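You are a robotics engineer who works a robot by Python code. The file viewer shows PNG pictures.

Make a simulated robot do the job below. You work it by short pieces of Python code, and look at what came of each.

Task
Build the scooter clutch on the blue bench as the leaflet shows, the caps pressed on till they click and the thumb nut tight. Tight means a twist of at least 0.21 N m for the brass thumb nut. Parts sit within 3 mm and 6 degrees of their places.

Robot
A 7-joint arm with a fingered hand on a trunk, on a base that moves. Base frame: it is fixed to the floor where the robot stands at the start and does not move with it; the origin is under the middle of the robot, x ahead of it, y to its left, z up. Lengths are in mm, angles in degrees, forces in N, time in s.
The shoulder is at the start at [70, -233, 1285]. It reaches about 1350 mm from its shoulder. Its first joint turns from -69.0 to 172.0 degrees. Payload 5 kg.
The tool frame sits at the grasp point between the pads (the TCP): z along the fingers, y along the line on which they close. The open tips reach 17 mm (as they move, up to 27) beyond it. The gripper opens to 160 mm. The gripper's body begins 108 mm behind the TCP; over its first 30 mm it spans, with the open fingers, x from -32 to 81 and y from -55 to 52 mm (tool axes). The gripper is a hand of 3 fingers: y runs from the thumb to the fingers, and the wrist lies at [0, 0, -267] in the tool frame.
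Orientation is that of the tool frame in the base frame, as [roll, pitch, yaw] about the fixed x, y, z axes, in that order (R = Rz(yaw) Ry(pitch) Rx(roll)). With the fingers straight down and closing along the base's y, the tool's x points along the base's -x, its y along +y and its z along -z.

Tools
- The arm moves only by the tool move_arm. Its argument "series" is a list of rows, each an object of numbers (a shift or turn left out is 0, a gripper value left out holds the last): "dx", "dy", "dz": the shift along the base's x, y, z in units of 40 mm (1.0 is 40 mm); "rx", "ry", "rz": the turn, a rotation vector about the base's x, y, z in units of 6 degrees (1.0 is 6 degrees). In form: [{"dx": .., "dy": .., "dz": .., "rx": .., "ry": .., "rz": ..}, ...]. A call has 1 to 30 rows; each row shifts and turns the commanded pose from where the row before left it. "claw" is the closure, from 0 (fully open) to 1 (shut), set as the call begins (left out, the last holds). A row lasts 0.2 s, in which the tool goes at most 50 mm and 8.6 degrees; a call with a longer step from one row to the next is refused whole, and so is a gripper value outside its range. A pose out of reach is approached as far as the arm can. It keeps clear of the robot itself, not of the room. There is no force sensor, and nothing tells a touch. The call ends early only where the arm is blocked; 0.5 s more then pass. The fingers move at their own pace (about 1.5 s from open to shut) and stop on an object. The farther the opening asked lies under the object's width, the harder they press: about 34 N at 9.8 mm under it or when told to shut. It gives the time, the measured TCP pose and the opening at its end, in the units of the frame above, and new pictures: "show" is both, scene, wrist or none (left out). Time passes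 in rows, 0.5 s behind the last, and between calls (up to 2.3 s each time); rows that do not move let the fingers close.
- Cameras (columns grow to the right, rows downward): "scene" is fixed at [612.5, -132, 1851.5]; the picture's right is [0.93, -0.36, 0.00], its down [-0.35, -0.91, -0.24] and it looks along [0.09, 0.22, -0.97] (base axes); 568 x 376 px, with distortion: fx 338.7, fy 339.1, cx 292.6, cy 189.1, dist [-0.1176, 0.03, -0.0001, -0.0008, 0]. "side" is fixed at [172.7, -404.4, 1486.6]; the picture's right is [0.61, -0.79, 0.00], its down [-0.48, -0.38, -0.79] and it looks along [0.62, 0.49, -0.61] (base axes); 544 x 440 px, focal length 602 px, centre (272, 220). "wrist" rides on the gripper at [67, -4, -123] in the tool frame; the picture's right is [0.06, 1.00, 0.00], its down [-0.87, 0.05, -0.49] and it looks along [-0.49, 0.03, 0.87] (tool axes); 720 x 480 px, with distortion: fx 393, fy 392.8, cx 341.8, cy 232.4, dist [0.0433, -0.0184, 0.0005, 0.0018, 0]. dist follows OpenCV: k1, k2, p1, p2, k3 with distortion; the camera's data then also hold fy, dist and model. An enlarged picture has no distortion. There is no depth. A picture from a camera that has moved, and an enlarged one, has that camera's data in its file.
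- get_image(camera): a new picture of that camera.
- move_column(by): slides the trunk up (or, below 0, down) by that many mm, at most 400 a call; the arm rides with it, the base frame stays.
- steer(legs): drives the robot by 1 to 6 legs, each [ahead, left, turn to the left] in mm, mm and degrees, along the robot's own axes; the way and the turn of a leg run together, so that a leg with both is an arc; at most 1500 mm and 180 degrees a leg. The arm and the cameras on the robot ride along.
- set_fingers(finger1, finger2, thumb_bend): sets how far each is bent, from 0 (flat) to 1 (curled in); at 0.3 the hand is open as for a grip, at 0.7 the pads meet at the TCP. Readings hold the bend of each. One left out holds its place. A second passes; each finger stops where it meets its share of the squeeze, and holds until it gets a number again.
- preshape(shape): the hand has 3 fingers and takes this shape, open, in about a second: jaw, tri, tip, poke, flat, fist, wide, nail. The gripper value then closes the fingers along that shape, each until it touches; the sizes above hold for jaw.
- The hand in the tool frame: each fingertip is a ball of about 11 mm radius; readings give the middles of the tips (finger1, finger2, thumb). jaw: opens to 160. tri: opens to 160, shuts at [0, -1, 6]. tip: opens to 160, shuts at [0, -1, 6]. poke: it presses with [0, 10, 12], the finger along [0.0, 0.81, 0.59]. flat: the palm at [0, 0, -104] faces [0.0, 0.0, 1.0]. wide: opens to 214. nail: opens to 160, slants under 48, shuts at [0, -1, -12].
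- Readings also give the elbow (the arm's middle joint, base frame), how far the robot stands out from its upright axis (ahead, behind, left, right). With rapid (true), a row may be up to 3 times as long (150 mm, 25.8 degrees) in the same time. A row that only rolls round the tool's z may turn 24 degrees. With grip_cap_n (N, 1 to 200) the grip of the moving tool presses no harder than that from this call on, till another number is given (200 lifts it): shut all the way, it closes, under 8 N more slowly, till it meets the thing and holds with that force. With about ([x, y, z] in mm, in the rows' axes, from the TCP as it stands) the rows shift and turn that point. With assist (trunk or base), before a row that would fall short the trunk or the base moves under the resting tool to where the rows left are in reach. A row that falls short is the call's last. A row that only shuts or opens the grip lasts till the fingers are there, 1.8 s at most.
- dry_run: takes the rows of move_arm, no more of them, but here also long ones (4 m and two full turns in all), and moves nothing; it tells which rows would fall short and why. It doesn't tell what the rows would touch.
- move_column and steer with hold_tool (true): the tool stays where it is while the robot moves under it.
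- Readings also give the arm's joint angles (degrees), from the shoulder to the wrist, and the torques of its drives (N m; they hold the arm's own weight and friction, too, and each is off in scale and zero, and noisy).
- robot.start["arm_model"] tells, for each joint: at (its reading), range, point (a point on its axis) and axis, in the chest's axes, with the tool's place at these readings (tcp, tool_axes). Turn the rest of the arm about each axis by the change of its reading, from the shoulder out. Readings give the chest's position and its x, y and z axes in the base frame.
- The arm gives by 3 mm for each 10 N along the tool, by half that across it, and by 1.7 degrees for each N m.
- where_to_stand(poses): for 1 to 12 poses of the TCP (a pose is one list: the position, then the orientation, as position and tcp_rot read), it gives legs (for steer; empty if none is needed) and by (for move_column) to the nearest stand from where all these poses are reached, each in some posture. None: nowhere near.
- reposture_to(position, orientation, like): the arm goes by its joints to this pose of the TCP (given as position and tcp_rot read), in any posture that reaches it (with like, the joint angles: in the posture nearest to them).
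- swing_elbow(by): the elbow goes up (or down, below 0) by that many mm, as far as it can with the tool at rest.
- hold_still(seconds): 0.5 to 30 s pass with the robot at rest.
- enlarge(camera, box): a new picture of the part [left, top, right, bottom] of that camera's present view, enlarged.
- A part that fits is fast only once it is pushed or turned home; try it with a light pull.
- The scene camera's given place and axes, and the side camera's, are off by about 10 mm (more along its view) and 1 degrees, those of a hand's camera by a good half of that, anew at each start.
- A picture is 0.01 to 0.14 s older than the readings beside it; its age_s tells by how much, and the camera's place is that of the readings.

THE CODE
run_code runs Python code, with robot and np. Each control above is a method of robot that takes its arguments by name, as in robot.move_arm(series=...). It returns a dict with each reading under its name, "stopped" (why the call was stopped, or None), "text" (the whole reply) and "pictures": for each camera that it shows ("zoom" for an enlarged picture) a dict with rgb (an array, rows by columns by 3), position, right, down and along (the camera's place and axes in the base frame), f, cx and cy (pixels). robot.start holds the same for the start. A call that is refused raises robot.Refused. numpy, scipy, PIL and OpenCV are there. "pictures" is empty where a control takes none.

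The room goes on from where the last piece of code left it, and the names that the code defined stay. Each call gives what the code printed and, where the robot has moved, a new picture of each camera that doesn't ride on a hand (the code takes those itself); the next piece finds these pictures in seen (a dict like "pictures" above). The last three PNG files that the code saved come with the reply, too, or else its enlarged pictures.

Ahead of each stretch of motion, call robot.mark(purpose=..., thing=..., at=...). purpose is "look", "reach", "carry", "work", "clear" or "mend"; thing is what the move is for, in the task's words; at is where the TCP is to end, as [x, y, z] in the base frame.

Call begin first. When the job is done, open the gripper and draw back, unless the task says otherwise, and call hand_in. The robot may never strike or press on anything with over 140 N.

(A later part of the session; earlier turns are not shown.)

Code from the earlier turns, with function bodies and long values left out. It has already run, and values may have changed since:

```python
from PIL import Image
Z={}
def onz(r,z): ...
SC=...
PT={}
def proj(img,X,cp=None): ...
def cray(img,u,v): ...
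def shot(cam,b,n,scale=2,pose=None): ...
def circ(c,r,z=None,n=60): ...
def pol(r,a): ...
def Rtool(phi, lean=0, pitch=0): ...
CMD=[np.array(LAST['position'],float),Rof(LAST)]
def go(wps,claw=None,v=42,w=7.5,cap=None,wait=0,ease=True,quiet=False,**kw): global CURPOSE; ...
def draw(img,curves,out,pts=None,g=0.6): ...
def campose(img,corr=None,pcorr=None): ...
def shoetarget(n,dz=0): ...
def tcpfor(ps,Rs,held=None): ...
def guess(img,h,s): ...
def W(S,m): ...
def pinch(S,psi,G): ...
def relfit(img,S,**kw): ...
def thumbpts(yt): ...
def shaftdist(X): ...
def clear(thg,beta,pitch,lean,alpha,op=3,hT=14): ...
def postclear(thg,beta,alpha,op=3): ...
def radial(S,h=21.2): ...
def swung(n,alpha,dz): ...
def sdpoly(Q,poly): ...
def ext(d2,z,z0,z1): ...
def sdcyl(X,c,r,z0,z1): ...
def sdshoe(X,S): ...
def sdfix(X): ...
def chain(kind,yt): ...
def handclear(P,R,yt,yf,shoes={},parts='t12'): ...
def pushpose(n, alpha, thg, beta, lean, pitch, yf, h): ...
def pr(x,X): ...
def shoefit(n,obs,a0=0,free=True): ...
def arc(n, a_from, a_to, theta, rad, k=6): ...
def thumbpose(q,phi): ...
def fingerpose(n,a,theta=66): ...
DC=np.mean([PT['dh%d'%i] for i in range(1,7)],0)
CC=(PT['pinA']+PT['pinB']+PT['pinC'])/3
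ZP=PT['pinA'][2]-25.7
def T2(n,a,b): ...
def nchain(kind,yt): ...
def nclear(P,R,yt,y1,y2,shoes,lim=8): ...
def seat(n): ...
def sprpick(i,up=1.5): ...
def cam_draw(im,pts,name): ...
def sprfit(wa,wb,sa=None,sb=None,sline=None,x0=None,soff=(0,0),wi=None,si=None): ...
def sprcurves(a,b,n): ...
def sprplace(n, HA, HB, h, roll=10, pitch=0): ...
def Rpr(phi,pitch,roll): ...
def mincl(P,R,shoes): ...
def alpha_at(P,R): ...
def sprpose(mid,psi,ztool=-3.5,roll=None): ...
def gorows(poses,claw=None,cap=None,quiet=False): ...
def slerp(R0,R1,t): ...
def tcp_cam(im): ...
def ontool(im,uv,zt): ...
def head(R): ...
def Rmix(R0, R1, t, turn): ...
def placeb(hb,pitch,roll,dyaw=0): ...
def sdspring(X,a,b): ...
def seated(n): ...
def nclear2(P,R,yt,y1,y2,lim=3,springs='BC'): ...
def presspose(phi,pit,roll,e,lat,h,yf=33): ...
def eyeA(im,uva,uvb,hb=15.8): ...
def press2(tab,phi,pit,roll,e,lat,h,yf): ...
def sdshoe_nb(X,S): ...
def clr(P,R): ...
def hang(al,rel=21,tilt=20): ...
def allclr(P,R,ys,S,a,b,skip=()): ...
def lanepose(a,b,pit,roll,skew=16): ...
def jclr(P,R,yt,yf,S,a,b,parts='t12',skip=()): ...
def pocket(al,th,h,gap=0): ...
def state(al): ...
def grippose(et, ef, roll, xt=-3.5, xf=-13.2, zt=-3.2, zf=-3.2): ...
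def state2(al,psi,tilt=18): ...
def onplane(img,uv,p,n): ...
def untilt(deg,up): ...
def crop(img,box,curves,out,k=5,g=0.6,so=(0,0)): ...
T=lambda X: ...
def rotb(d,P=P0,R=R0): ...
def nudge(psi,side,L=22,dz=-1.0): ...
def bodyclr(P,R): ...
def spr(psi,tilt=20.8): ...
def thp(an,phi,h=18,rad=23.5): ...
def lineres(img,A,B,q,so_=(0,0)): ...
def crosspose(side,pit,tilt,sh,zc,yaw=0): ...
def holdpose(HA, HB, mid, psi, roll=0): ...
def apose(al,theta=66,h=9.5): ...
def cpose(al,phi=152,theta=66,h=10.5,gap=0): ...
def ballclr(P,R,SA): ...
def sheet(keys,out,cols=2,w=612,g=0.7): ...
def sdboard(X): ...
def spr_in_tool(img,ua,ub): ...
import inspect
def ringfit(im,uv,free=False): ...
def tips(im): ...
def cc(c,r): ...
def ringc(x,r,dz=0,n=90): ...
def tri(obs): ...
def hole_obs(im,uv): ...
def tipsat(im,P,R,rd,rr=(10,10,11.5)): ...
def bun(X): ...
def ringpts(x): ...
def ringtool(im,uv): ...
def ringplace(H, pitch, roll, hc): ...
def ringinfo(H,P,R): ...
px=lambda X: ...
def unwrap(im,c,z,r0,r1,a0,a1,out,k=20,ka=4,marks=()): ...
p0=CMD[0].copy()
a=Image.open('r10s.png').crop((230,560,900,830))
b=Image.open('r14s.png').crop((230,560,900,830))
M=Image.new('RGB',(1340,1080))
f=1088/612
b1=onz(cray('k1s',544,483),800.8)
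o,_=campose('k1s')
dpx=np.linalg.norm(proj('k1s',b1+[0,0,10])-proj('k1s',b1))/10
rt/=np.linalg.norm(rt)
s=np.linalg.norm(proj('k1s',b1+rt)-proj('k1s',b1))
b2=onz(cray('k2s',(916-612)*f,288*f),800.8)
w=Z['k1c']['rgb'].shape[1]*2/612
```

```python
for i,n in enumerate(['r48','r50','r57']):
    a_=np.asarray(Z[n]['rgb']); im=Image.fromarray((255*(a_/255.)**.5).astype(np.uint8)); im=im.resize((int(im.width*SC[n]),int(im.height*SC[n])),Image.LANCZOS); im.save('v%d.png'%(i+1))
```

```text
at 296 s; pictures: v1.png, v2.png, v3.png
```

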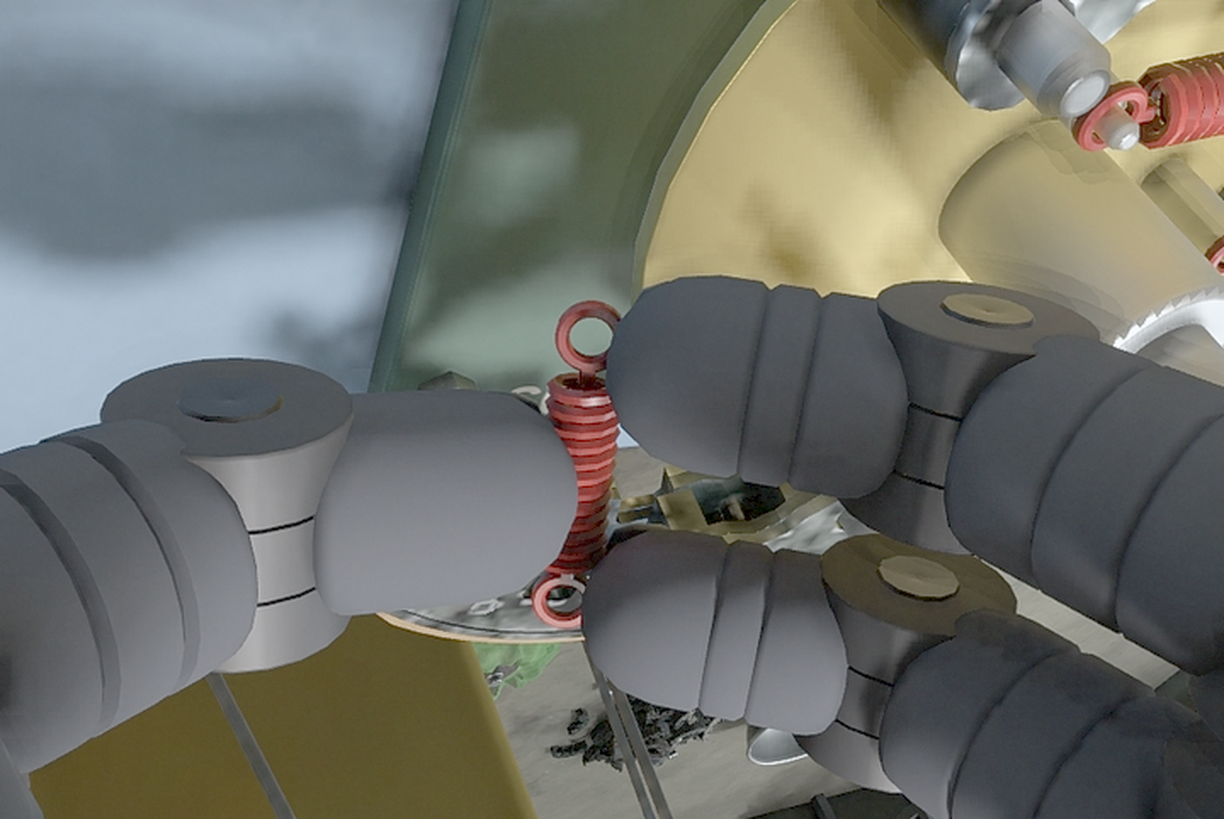

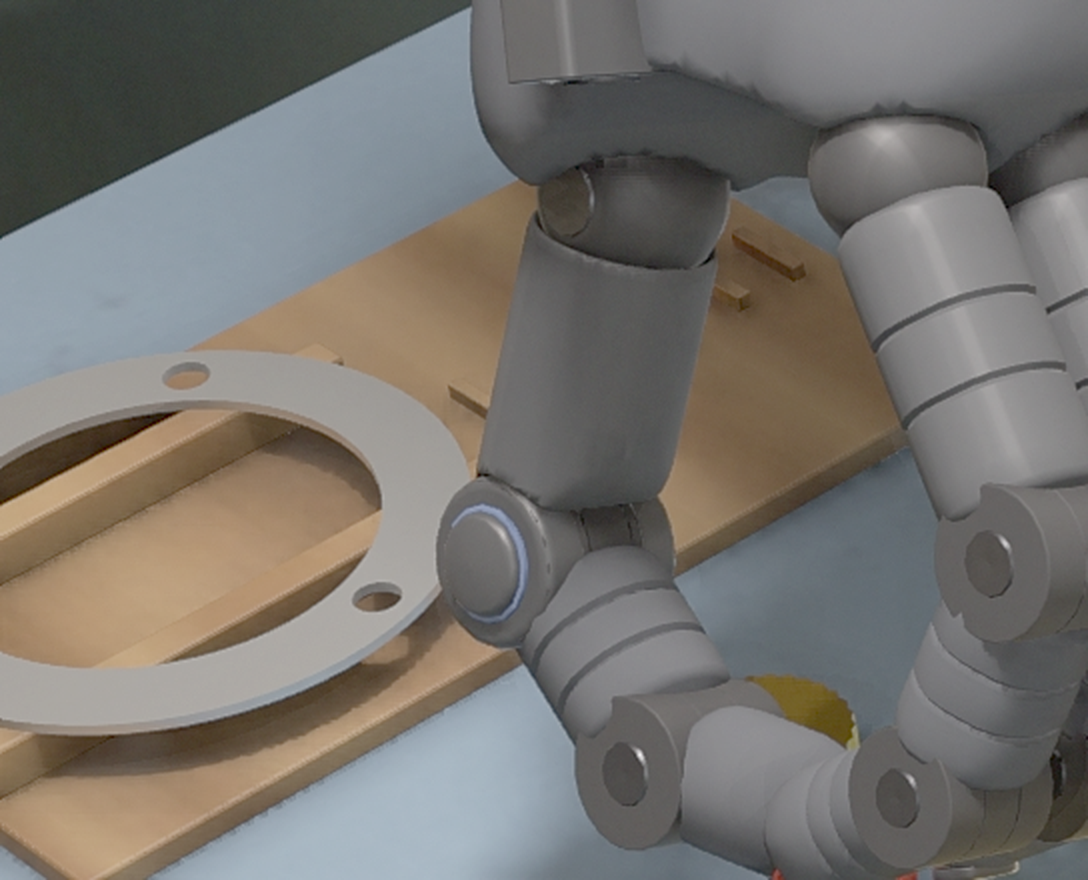

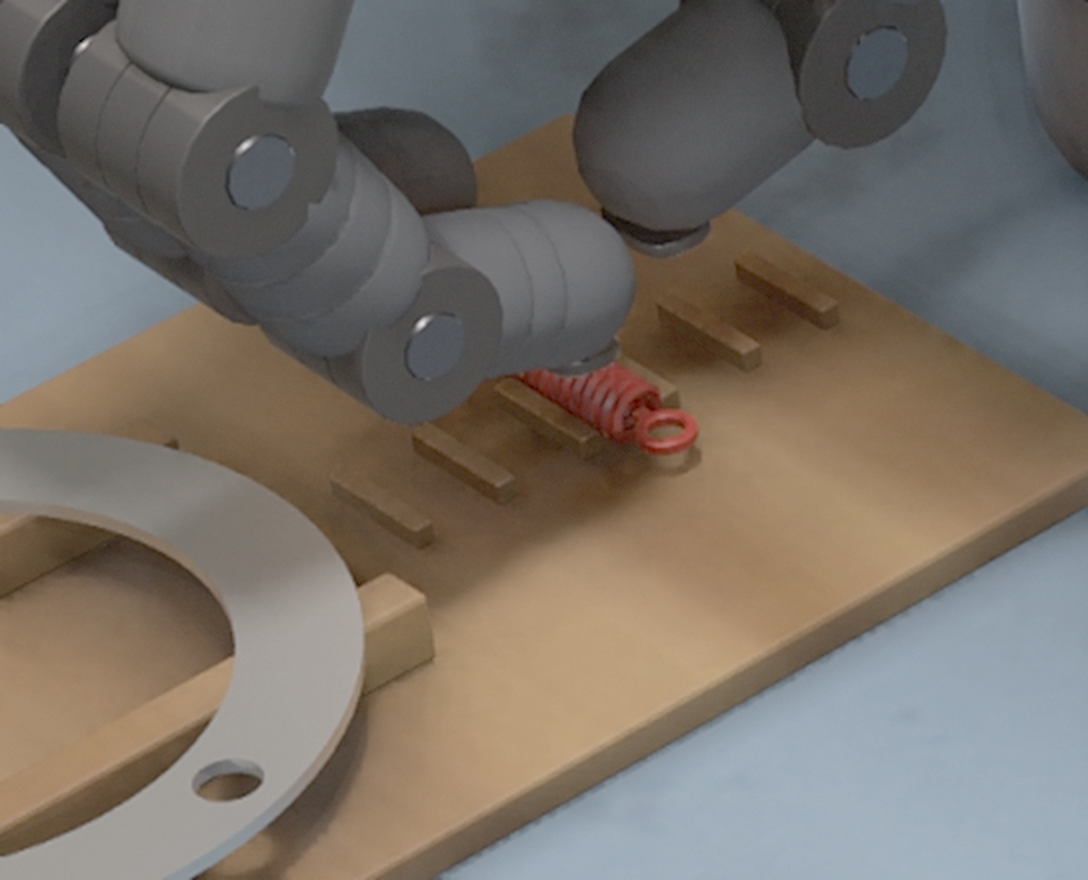

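```python
CAPS={1:np.array([725.6,-73.3,800.8]),2:np.array([651.4,-206.7,800.8]),3:np.array([903.2,462.7,800.8])}
CT=np.array([7.5,-0.8,1.8])   # cap's bottom centre in the tool frame
def sdall(X,caps=()):
    o=sdfix(X); o['ring']=sdcyl(X,CC,57.5,ZP,ZP+20.2)
    if caps: o['caps']=np.min([sdcyl(X,PT['pin'+n],7.5,ZP+20,ZP+28.3) for n in caps],0)
    o['drum']=np.minimum(sdcyl(X,DC,61.5,800,834),sdcyl(X,DC,16,800,849.4)); o['board']=sdboard(X) if False else np.full(len(X),99.)
    return o
def capclr(P,R,ys=(-14.6,13,8),keys=('shaft','leaf','drum','caps'),caps=()):
    out={}
    for k,y in zip('t12',ys):
        C,Rr_=nchain(k,y); X=P+C@R.T; o=sdall(X,caps)
        for n in keys:
            if n in o: out[k+n]=round(float((o[n]-Rr_).min()),1)
    out.update({'b'+k:v for k,v in bodyclr(P,R).items()})
    return dict(sorted(out.items(),key=lambda kv:kv[1])[:2])
for n in 'ABC':
    print('pin',n)
    for ph in range(10,350,10):
        R=Rtool(ph); P=np.array([*PT['pin'+n][:2],ZP+20.2])-R@CT
        c=capclr(P,R); c2=capclr(P,R,ys=(-22,20,20))
        if min(c.values())>-2: print('  ',ph,c,c2)
for i in CAPS:
    print('cap',i,[(ph,min(capclr(CAPS[i]-Rtool(ph)@CT,Rtool(ph),ys=(-25,23,23)).values())) for ph in range(10,350,15)])
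```

```text
pin A
   50 {'2shaft': -0.1, 'tshaft': 25.2} {'2shaft': -0.8, '1shaft': 28.8}
   60 {'2shaft': 1.5, 'tshaft': 22.5} {'2shaft': 3.7, 'tshaft': 26.9}
   70 {'2shaft': 3.4, 'tshaft': 19.8} {'2shaft': 8.7, 'tshaft': 23.1}
   80 {'2shaft': 6.3, 'tshaft': 17.1} {'2shaft': 14.0, 'tshaft': 19.3}
   90 {'2shaft': 9.9, 'tshaft': 14.6} {'tshaft': 15.4, '2shaft': 19.3}
   100 {'tshaft': 11.8, '2shaft': 13.9} {'tshaft': 11.6, '2shaft': 24.4}
   110 {'tshaft': 6.4, '2shaft': 18.0} {'tshaft': 7.7, '2shaft': 29.4}
   120 {'tshaft': 0.7, '2shaft': 22.2} {'tshaft': 1.8, '2shaft': 34.0}
   130 {'tshaft': -1.9, '2shaft': 26.3} {'tshaft': -1.9, '2shaft': 38.3}
   180 {'tshaft': -1.5, '1shaft': 37.0} {'tshaft': -1.9, '1shaft': 44.0}
   190 {'tshaft': 5.0, '1shaft': 35.3} {'tshaft': 5.0, '1shaft': 42.1}
   200 {'tshaft': 11.9, '1shaft': 33.3} {'tshaft': 11.9, '1shaft': 39.9}
   210 {'tshaft': 17.9, '1shaft': 31.1} {'tshaft': 18.3, '1shaft': 37.3}
   220 {'tshaft': 23.1, '1shaft': 28.7} {'tshaft': 24.0, '1shaft': 34.3}
   230 {'1shaft': 26.1, 'tshaft': 27.8} {'tshaft': 27.9, '1shaft': 31.0}
   240 {'1shaft': 23.4, 'tshaft': 30.4} {'1shaft': 27.5, 'tshaft': 31.4}
   250 {'1shaft': 20.7, 'tshaft': 32.6} {'1shaft': 23.8, 'tshaft': 34.6}
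   260 {'1shaft': 18.0, 'tshaft': 34.5} {'1shaft': 20.0, 'tshaft': 37.5}
   270 {'1shaft': 15.5, 'tshaft': 36.2} {'1shaft': 16.2, 'tshaft': 40.0}
   280 {'1shaft': 12.4, 'tshaft': 37.6} {'1shaft': 12.5, 'tshaft': 42.1}
   290 {'1shaft': 6.7, '2shaft': 36.1} {'1shaft': 8.5, '2shaft': 37.0}
   300 {'1shaft': 0.7, '2shaft': 30.7} {'1shaft': 2.2, '2shaft': 30.9}
   310 {'1shaft': -0.7, '2shaft': 24.4} {'1shaft': -0.8, '2shaft': 24.4}
pin B
   10 {'1shaft': 20.7, 'tshaft': 32.6} {'1shaft': 23.8, 'tshaft': 34.6}
   20 {'1shaft': 18.0, 'tshaft': 34.6} {'1shaft': 20.0, 'tshaft': 37.5}
   30 {'1shaft': 15.5, 'tshaft': 36.3} {'1shaft': 16.2, 'tshaft': 40.0}
   40 {'1shaft': 12.3, 'tshaft': 37.6} {'1shaft': 12.5, 'tshaft': 42.2}
   50 {'1shaft': 6.6, '2shaft': 36.1} {'1shaft': 8.5, '2shaft': 36.9}
   60 {'1shaft': 0.7, '2shaft': 30.6} {'1shaft': 2.2, '2shaft': 30.9}
   70 {'1shaft': -0.7, '2shaft': 24.3} {'1shaft': -0.8, '2shaft': 24.3}
   170 {'2shaft': -0.0, 'tshaft': 25.2} {'2shaft': -0.7, '1shaft': 28.9}
   180 {'2shaft': 1.6, 'tshaft': 22.5} {'2shaft': 3.7, 'tshaft': 26.9}
   190 {'2shaft': 3.4, 'tshaft': 19.8} {'2shaft': 8.8, 'tshaft': 23.1}
   200 {'2shaft': 6.3, 'tshaft': 17.1} {'2shaft': 14.1, 'tshaft': 19.3}
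   210 {'2shaft': 9.9, 'tshaft': 14.6} {'tshaft': 15.4, '2shaft': 19.4}
   220 {'tshaft': 11.8, '2shaft': 13.9} {'tshaft': 11.6, '2shaft': 24.5}
   230 {'tshaft': 6.3, '2shaft': 18.1} {'tshaft': 7.6, '2shaft': 29.4}
   240 {'tshaft': 0.7, '2shaft': 22.3} {'tshaft': 1.7, '2shaft': 34.1}
   250 {'tshaft': -1.9, '2shaft': 26.4} {'tshaft': -1.9, '2shaft': 38.3}
   300 {'tshaft': -1.5, '1shaft': 37.0} {'tshaft': -1.9, '1shaft': 44.0}
   310 {'tshaft': 5.1, '1shaft': 35.3} {'tshaft': 5.1, '1shaft': 42.1}
   320 {'tshaft': 12.0, '1shaft': 33.3} {'tshaft': 12.0, '1shaft': 39.9}
   330 {'tshaft': 17.9, '1shaft': 31.1} {'tshaft': 18.4, '1shaft': 37.3}
   340 {'tshaft': 23.2, '1shaft': 28.7} {'tshaft': 24.1, '1shaft': 34.3}
pin C
   10 {'tshaft': -1.9, '2shaft': 26.4} {'tshaft': -1.9, '2shaft': 38.3}
   60 {'tshaft': -1.5, '1shaft': 37.1} {'tshaft': -1.9, '1shaft': 44.0}
   70 {'tshaft': 5.1, '1shaft': 35.4} {'tshaft': 5.1, '1shaft': 42.2}
   80 {'tshaft': 11.9, '1shaft': 33.4} {'tshaft': 12.0, '1shaft': 40.0}
   90 {'tshaft': 17.9, '1shaft': 31.2} {'tshaft': 18.4, '1shaft': 37.3}
   100 {'tshaft': 23.2, '1shaft': 28.8} {'tshaft': 24.1, '1shaft': 34.4}
   110 {'1shaft': 26.2, 'tshaft': 27.9} {'tshaft': 28.0, '1shaft': 31.1}
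   120 {'1shaft': 23.5, 'tshaft': 30.5} {'1shaft': 27.6, 'tshaft': 31.5}
   130 {'1shaft': 20.7, 'tshaft': 32.7} {'1shaft': 23.9, 'tshaft': 34.7}
   140 {'1shaft': 18.1, 'tshaft': 34.6} {'1shaft': 20.1, 'tshaft': 37.5}
   150 {'1shaft': 15.5, 'tshaft': 36.3} {'1shaft': 16.3, 'tshaft': 40.1}
   160 {'1shaft': 12.4, 'tshaft': 37.7} {'1shaft': 12.6, 'tshaft': 42.2}
   170 {'1shaft': 6.7, '2shaft': 36.1} {'1shaft': 8.6, '2shaft': 37.0}
   180 {'1shaft': 0.8, '2shaft': 30.7} {'1shaft': 2.2, '2shaft': 31.0}
   190 {'1shaft': -0.6, '2shaft': 24.4} {'1shaft': -0.7, '2shaft': 24.4}
   290 {'2shaft': -0.0, 'tshaft': 25.3} {'2shaft': -0.7, '1shaft': 28.9}
   300 {'2shaft': 1.6, 'tshaft': 22.6} {'2shaft': 3.7, 'tshaft': 27.0}
   310 {'2shaft': 3.4, 'tshaft': 19.8} {'2shaft': 8.8, 'tshaft': 23.2}
   320 {'2shaft': 6.4, 'tshaft': 17.2} {'2shaft': 14.1, 'tshaft': 19.3}
   330 {'2shaft': 10.0, 'tshaft': 14.7} {'tshaft': 15.5, '2shaft': 19.4}
   340 {'tshaft': 11.8, '2shaft': 14.0} {'tshaft': 11.7, '2shaft': 24.5}
cap 1 [(10, -1.4), (25, -4.0), (40, -2.7), (55, 2.3), (70, 10.4), (85, 20.6), (100, 23.7), (115, 13.6), (130, 5.8), (145, 1.0), (160, -1.1), (175, 1.1), (190, 2.0), (205, 6.8), (220, 13.8), (235, 23.3), (250, 32), (265, 31), (280, 24.7), (295, 14.9), (310, 7.3), (325, 2.7), (340, 1.5)]
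cap 2 [(10, 58.8), (25, 54.9), (40, 54.0), (55, 58.9), (70, 67.1), (85, 77.2), (100, 83.5), (115, 77.9), (130, 71.4), (145, 64.6), (160, 56.3), (175, 57.8), (190, 58.7), (205, 63.4), (220, 70.4), (235, 79.9), (250, 89), (265, 88), (280, 87.2), (295, 79.3), (310, 72.8), (325, 64.3), (340, 58.2)]
cap 3 [(10, 10.3), (25, 18.0), (40, 12.8), (55, -1.5), (70, -14.5), (85, -16.4), (100, -16.4), (115, -16.4), (130, -10.8), (145, 2.7), (160, 18.4), (175, 31.0), (190, 29.6), (205, 22.8), (220, 12.8), (235, -1.3), (250, -13.5), (265, -16.4), (280, -16.2), (295, -16.4), (310, -16.4), (325, -16.4), (340, -11.6)]
at 296 s; pictures: none, as the robot has not moved
```

```python
R=Rtool(92)
OFF=np.array([-1.3,0.8,-1.0])
Pg=CAPS[1]+[0,0,1.5]-R@np.array([7.5,-0.8,0.3]); print(Pg)
robot.mark(purpose='clear',thing='shoe',at=[628,166,890])
p0=CMD[0].copy()
gorows([(p0+[-2.5,-2,4],CMD[1]),(p0+[-3,-3,20],CMD[1]),(p0+[-3,-8,38],slerp(CMD[1],R,.3))],quiet=True)
robot.mark(purpose='reach',thing='cap',at=[float(v) for v in Pg])
Ph=Pg-OFF+[0,0,13]
go([((634,110,897),R),((655,30,885),R),((705,-45,850),R),(Ph+[-2,3,10],R),(Ph,R)],claw=1-26/160,cap=200,v=40)
shot('wrist',[250,130,460,270],'k1',1.7)
shot('side',[300,280,360,328],'k1t',2)
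```

```text
[733.07 -72.24 802.6 ]
  p166 read-cmd [-0.94  0.22 -0.65] [ 0.06 -0.06  0.05]
t 299.3 pos [731.9, -72.2, 815.6] rot [179.9, 0.2, -177.8] gap 26.2 stopped None
 q [93.4, 54.2, -124.2, 120.3, -61.3, -14.0, 67.6] tau [38.33, -2.54, 14.28, -1.95, 0.17, 0.3, 0.06]
 tips [[14.2, 24.2, -11.0], [-15.4, 23.0, -12.0], [0.2, -24.8, -12.9]] bend [0.69, 0.69, 0.54] elbow [628.1, -429.3, 1386.9]
  p167 read-cmd [-2.47  0.84 -1.  ] [ 0.11 -0.2   0.2 ]
at 299 s; pictures: scene, side, k1.png, k1t.png
```

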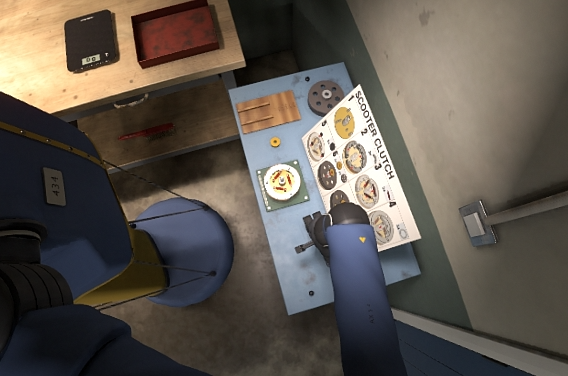

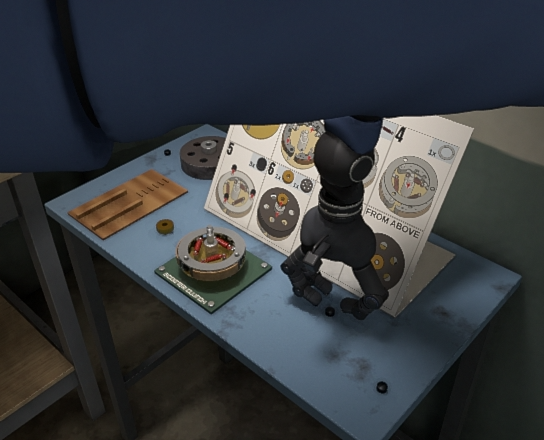

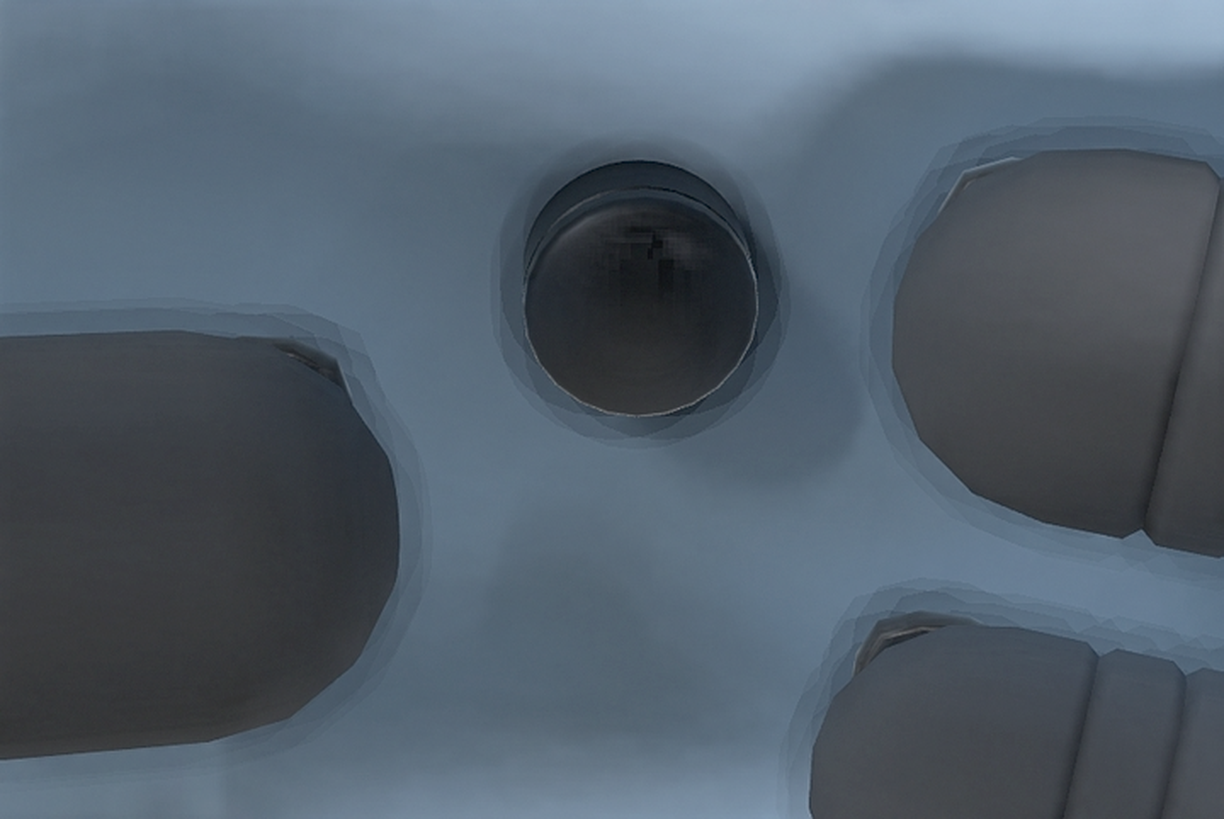

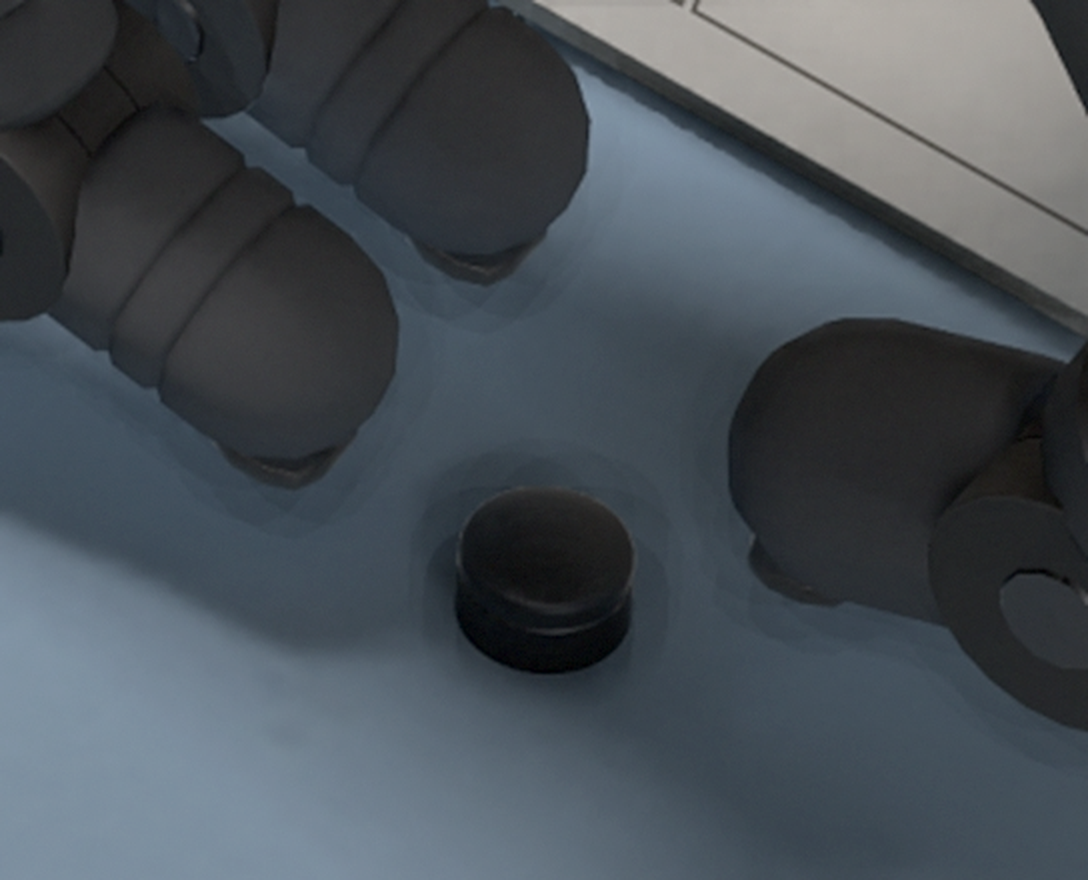

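```python
P,R=tcp_cam('k1'); print(P)
def tri2(obs):
    A=np.zeros((3,3)); b=np.zeros(3)
    for im,u,v in obs:
        o,d=cray(im,u,v); M=np.eye(3)-np.outer(d,d); A+=M; b+=M@o
    X=np.linalg.solve(A,b); return X,[np.round(proj(im,X)-[u,v],1) for im,u,v in obs]
for k,(w_,s_) in {'captop':((641,303),(547,551)),'capbot':((639,268),(544,607)),'f1':((965,174),(295,487)),'th':((336,358),(752,572)),'f2':((878,622),(487,283)),
   'f1ball':((1095,345),(282,335)),'thball':((185,540),(858,450))}.items():
    X,res=tri2([('k1',*w_),('k1t',*s_)]); print(k,X,'tool',R.T@(X-P),res)
o,_=campose('k1'); X=tri2([('k1',641,303),('k1t',547,551)])[0]
print('dia by wrist',234/np.linalg.norm(proj('k1',X+R@[0,1,0])-proj('k1',X)))
cs=[]
for k,y in zip('t12',(-25.2,23.6,23.3)):
    T=np.array([{'t':0,'1':15,'2':-15}[k],y,-13 if k=='t' else -12]); sg=1 if k=='t' else -1
    F=T+[0,sg*6.3,0]; F[2]=-0.8; back=np.array([0,-sg*.94,-.33])
    cs.append(P+np.array([F+[7,0,0],F+[-7,0,0],F+[-7,0,0]+8*back,F+[7,0,0]+8*back,F+[7,0,0]])@R.T)
tp=[[15,23.6,-12],[-15,23.3,-12],[0,-25.2,-13]]
draw('k1',cs+tipsat('k1',P,R,tp,(10.3,10.3,11.5)),'v1.png',g=.5); draw('k1t',cs+tipsat('k1t',P,R,tp,(10.3,10.3,11.5)),'v2.png',g=.5)
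```

```text
[731.81 -73.77 815.4 ]
captop [724.64 -73.36 808.72] tool [7.17 0.68 6.66] [array([-6.4,  4.9]), array([-5.9,  1.2])]
capbot [725.2  -73.08 801.21] tool [ 6.62  0.92 14.17] [array([-6.6,  4.9]), array([-6.3,  1.1])]
f1 [710.98 -56.7  817.54] tool [20.15 17.86 -2.17] [array([-6. ,  2.2]), array([-4.3, -0.6])]
th [727.32 -91.88 815.71] tool [  5.18 -17.93  -0.35] [array([-3.5,  4.1]), array([-3.6,  1.7])]
f2 [741.65 -55.79 816.4 ] tool [-10.53  17.59  -0.93] [array([-3.6,  2.6]), array([-3.3,  0.7])]
f1ball [717.06 -50.23 826.91] tool [ 13.79  24.11 -11.51] [array([-15.3,   4.1]), array([-9.9, -2.2])]
thball [732.02 -98.67 830.99] tool [  0.69 -24.86 -15.63] [array([ 1.6, -2.7]), array([ 1.7, -1.3])]
dia by wrist 14.892357686003121
at 299 s; pictures: v1.png, v2.png
```

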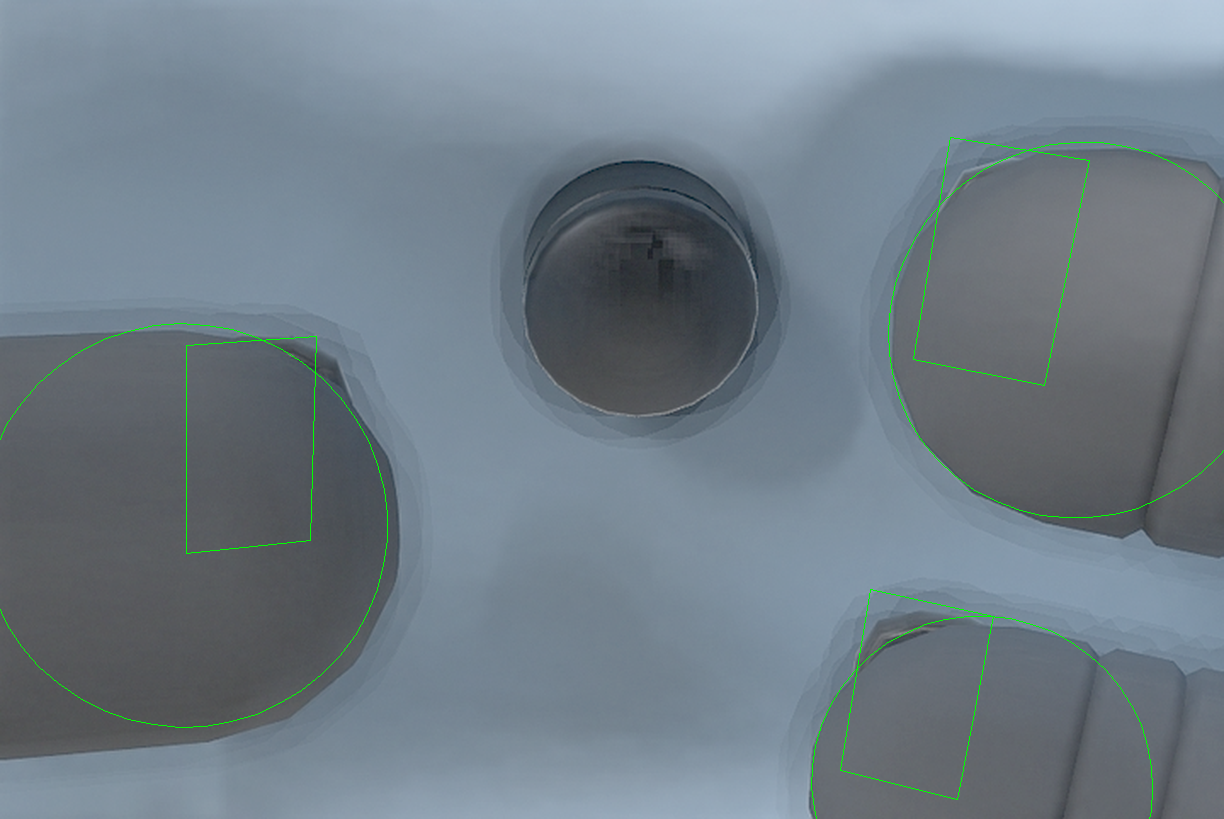

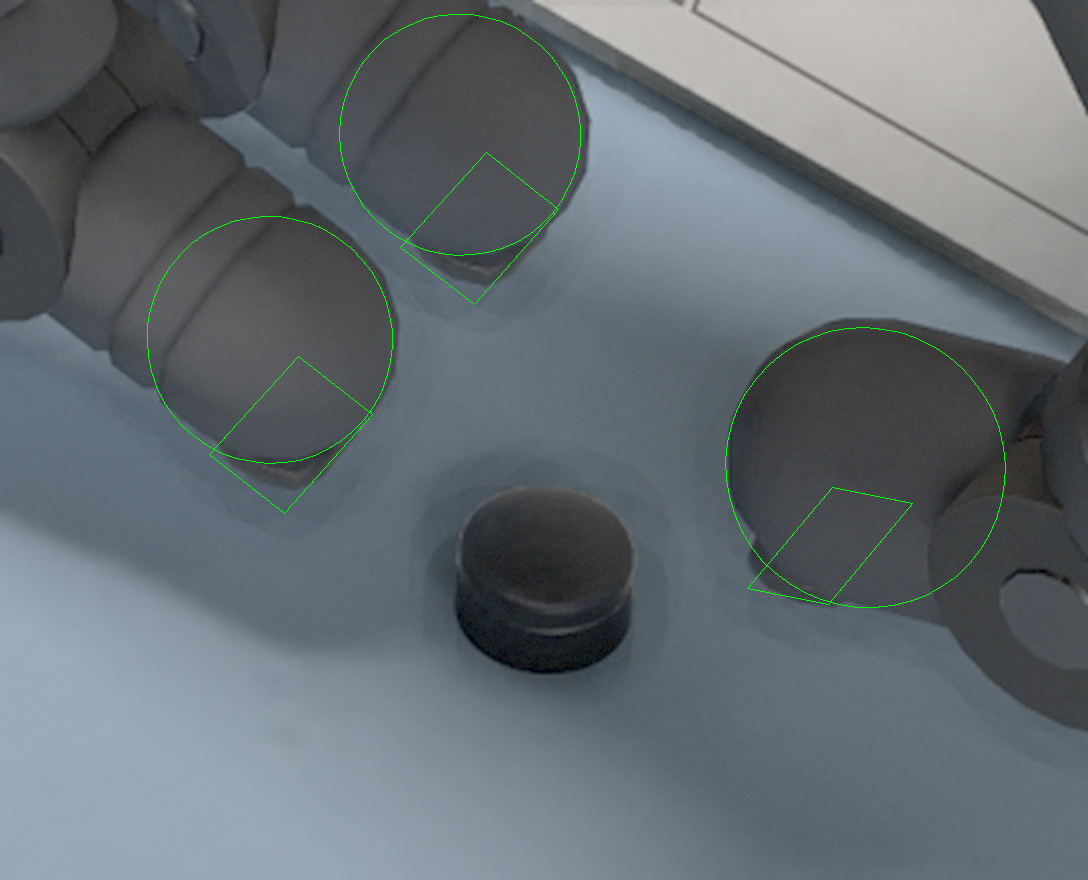

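```python
CT=np.array([8.0,-0.1,3.0])
d=R@(np.array([6.9,0.8,14.2])-CT); print(d)
p0=CMD[0].copy()
gorows([(p0+d*[1,1,.45],CMD[1]),(p0+d*[1,1,.85],CMD[1]),(p0+d,CMD[1])])
shot('wrist',[250,130,460,270],'k2',1.7)
shot('side',[300,280,360,328],'k2t',2)
```

```text
[  1.1    0.96 -11.19]
t 300.1 pos [733.3, -70.9, 803.1] rot [-180.0, 0.3, -177.8] gap 26.2 stopped None
 q [92.2, 53.7, -124.2, 119.3, -60.4, -14.7, 67.1] tau [38.87, -1.41, 14.44, -1.54, 0.2, 0.22, 0.0]
 tips [[14.2, 24.2, -11.0], [-15.6, 24.3, -12.1], [0.2, -24.8, -12.9]] bend [0.69, 0.69, 0.54] elbow [636.5, -424.5, 1378.7]
  p168 read-cmd [-2.17  1.18 -2.31] [ 0.01 -0.3   0.2 ]
at 300 s; pictures: scene, side, k2.png, k2t.png
```

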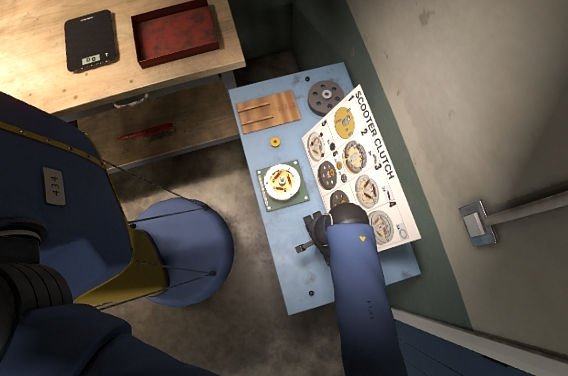

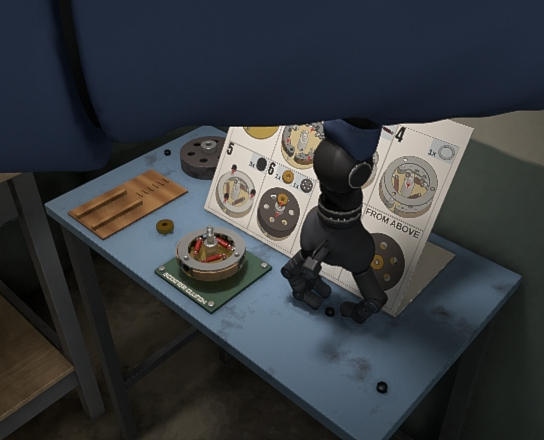

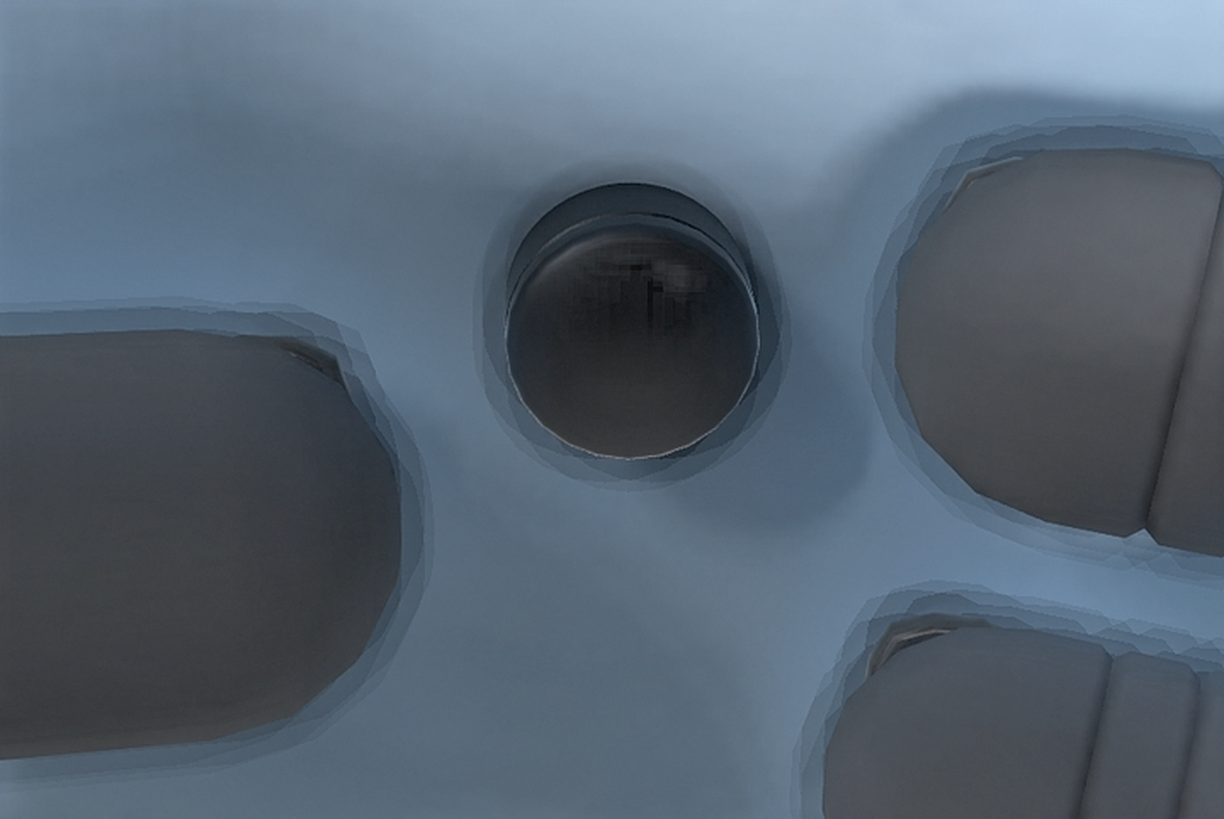

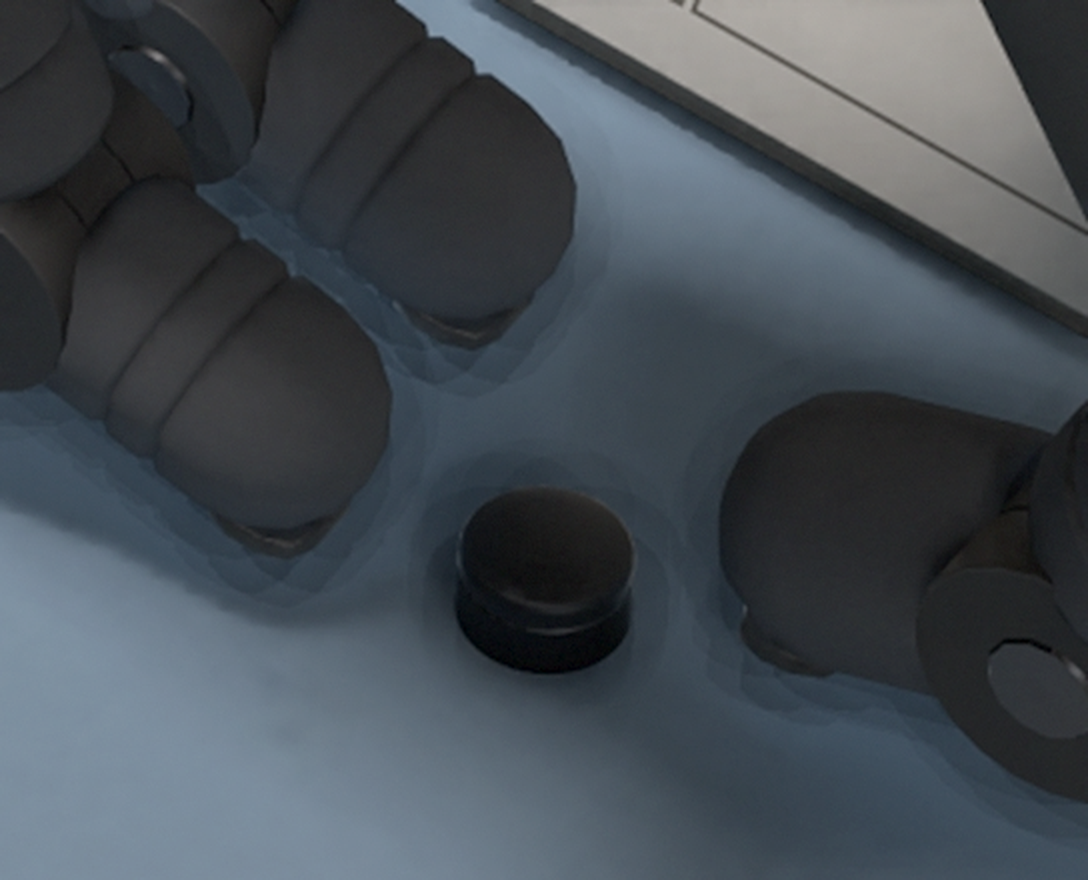

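```python
P,R=tcp_cam('k2'); print(P)
pts={}
for k,(w_,s_) in {'captop':((632,338),(547,551)),'f1':((968,174),(287,556)),'th':((338,358),(743,642)),'f2':((890,622),(475,349))}.items():
    X,res=tri2([('k2',*w_),('k2t',*s_)]); pts[k]=R.T@(X-P); print(k,X,'tool',R.T@(X-P),res)
print('cap rim at depth from size', [ (z,np.round(ontool('k2',(632,338),z),2),round(float(np.linalg.norm(ontool('k2',(505,338),z)-ontool('k2',(759,338),z))),2)) for z in (-6,-5,-4,-3)])
```

```text
[735.64 -72.77 804.61]
captop [726.93 -72.74 806.58] tool [ 8.69  0.37 -2.02] [array([ 1.8, -1.5]), array([ 1.6, -0.4])]
f1 [715.67 -53.95 803.36] tool [19.24 19.57  1.16] [array([ 3.6, -1.3]), array([2.6, 0.4])]
th [731.48 -90.08 802.98] tool [  4.82 -17.14   1.61] [array([ 4.8, -5.7]), array([ 4.9, -2.3])]
f2 [747.07 -52.37 802.03] tool [-12.2   19.94   2.65] [array([ 3.5, -2.5]), array([ 3.2, -0.6])]
cap rim at depth from size [(-6, array([10.26, -0.07, -6.  ]), 14.74), (-5, array([ 9.84,  0.01, -5.  ]), 14.86), (-4, array([ 9.42,  0.1 , -4.  ]), 14.98), (-3, array([ 9.  ,  0.18, -3.  ]), 15.1)]
at 300 s; pictures: none, as the robot has not moved
```

```python
p0=CMD[0].copy()
gorows([(p0+[-2.0,-0.1,0],CMD[1])])
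shot('wrist',[250,130,460,270],'k3',1.7)
shot('side',[300,280,360,328],'k3t',2)
def capfit(im,zs=(-4.7,),box=None,show=None):
    # silhouette: left, right and the far (bottom of picture) edge of the top rim
    a=np.asarray(Z[im]['rgb']).astype(float); s=SC[im]
    return a
for X in ([7.6,0,-4.7],):
    P,R=tcp_cam('k3'); print(proj('k3',P+R@np.array(X)))
```

```text
t 300.8 pos [731.5, -71.1, 803.5] rot [-180.0, 0.2, -177.8] gap 26.2 stopped None
 q [92.1, 53.7, -124.2, 119.5, -60.4, -14.8, 67.2] tau [39.75, -1.04, 14.65, -1.37, -0.04, 0.42, -0.04]
 tips [[14.2, 24.2, -11.0], [-15.6, 24.3, -12.1], [0.2, -24.8, -12.9]] bend [0.69, 0.69, 0.54] elbow [628.3, -427.9, 1377.6]
  p169 read-cmd [-1.97  1.08 -1.91] [ 0.01 -0.2   0.2 ]
[629.63 369.76]
at 301 s; pictures: scene, side, k3.png, k3t.png
```

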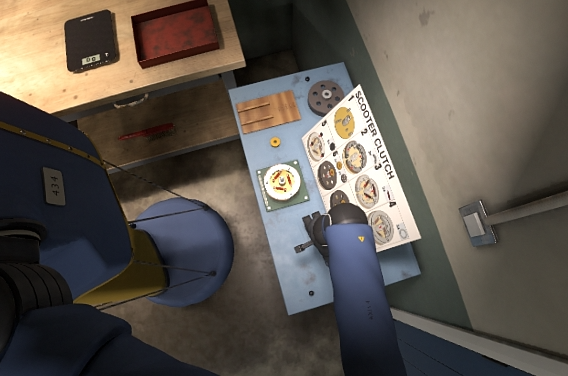

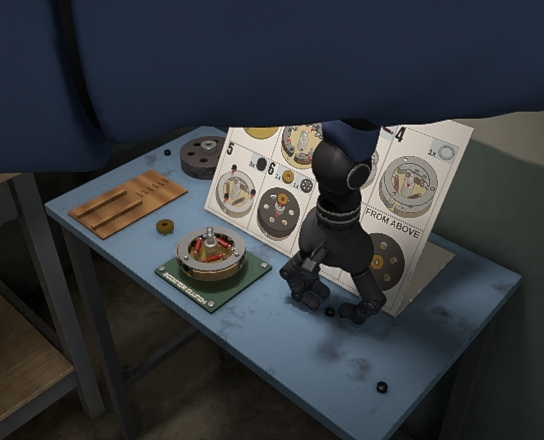

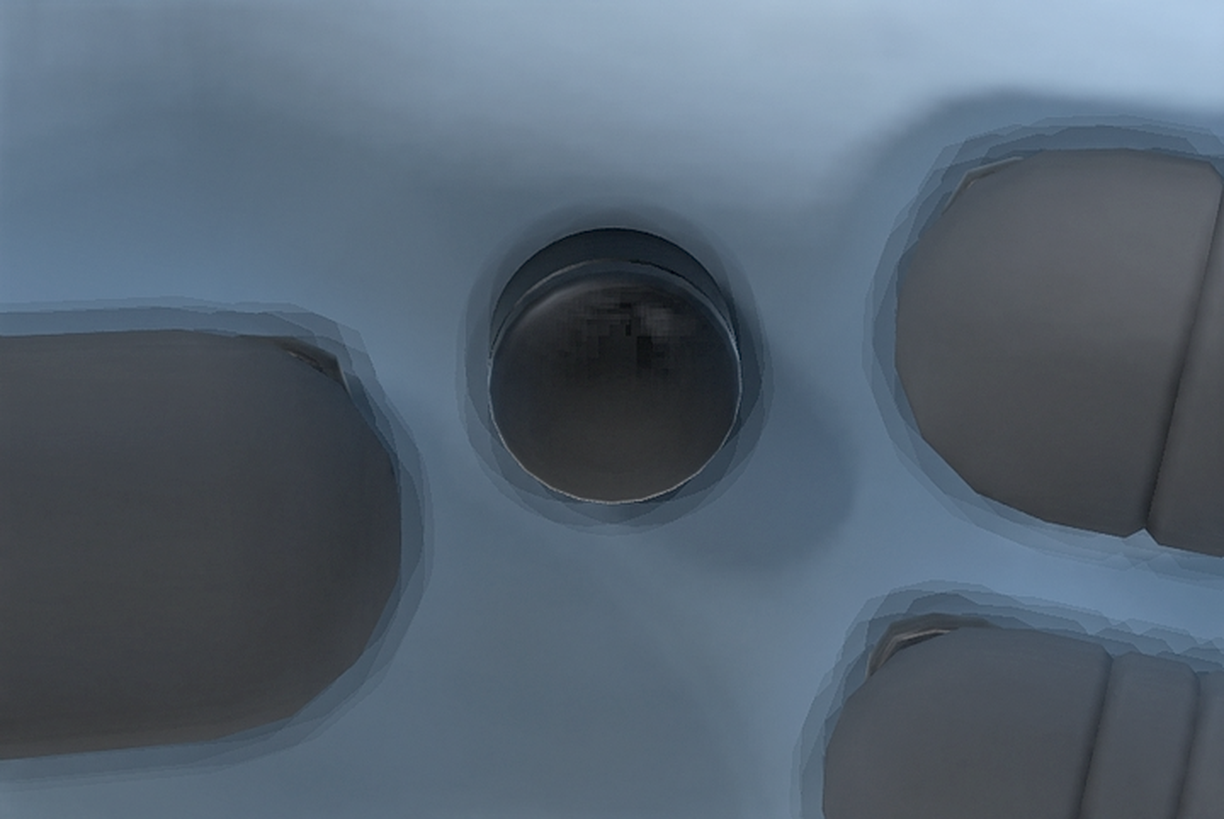

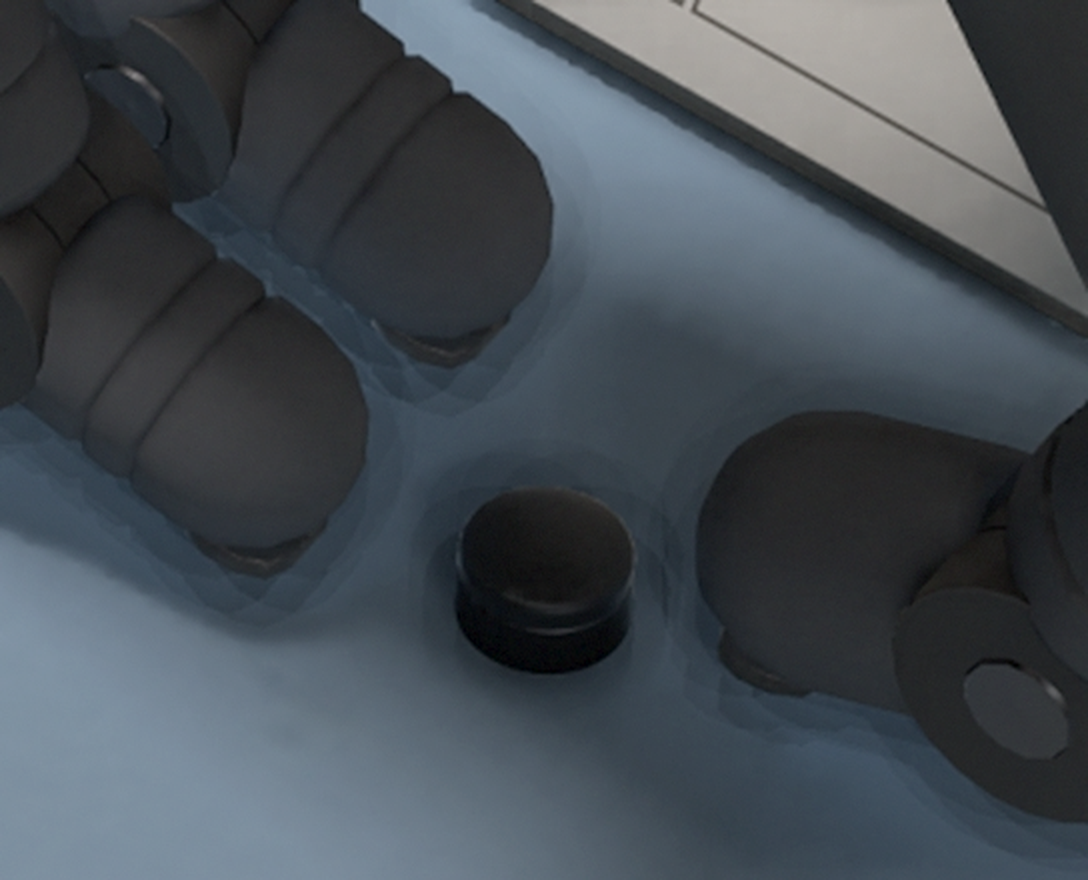

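```python
print([(z,np.round(ontool('k3',(615,383),z),2),round(float(np.linalg.norm(ontool('k3',(489,383),z)-ontool('k3',(741,383),z))),2)) for z in (-5,-4)])
p0=CMD[0].copy()
gorows([(p0+[0.7,-0.3,0],CMD[1])],claw=1-12/160,cap=3)
shot('wrist',[250,130,460,270],'k4',1.7)
shot('side',[300,280,360,328],'k4t',2)
```

```text
[(-5, array([ 6.82, -0.81, -5.  ]), 14.9), (-4, array([ 6.38, -0.73, -4.  ]), 15.02)]
t 302.3 pos [731.7, -71.4, 803.9] rot [-180.0, 0.2, -177.8] gap 12.8 stopped None
 q [92.1, 53.8, -124.2, 119.6, -60.5, -14.8, 67.2] tau [38.44, -1.37, 14.98, -1.17, 0.12, 0.35, 0.11]
 tips [[15.3, 17.1, -11.7], [-14.6, 16.1, -11.9], [-0.2, -18.1, -13.9]] bend [0.72, 0.72, 0.58] elbow [628.3, -427.9, 1377.6]
  p170 read-cmd [-2.47  1.08 -1.51] [ 0.01 -0.2   0.2 ]
at 302 s; pictures: scene, side, k4.png, k4t.png
```

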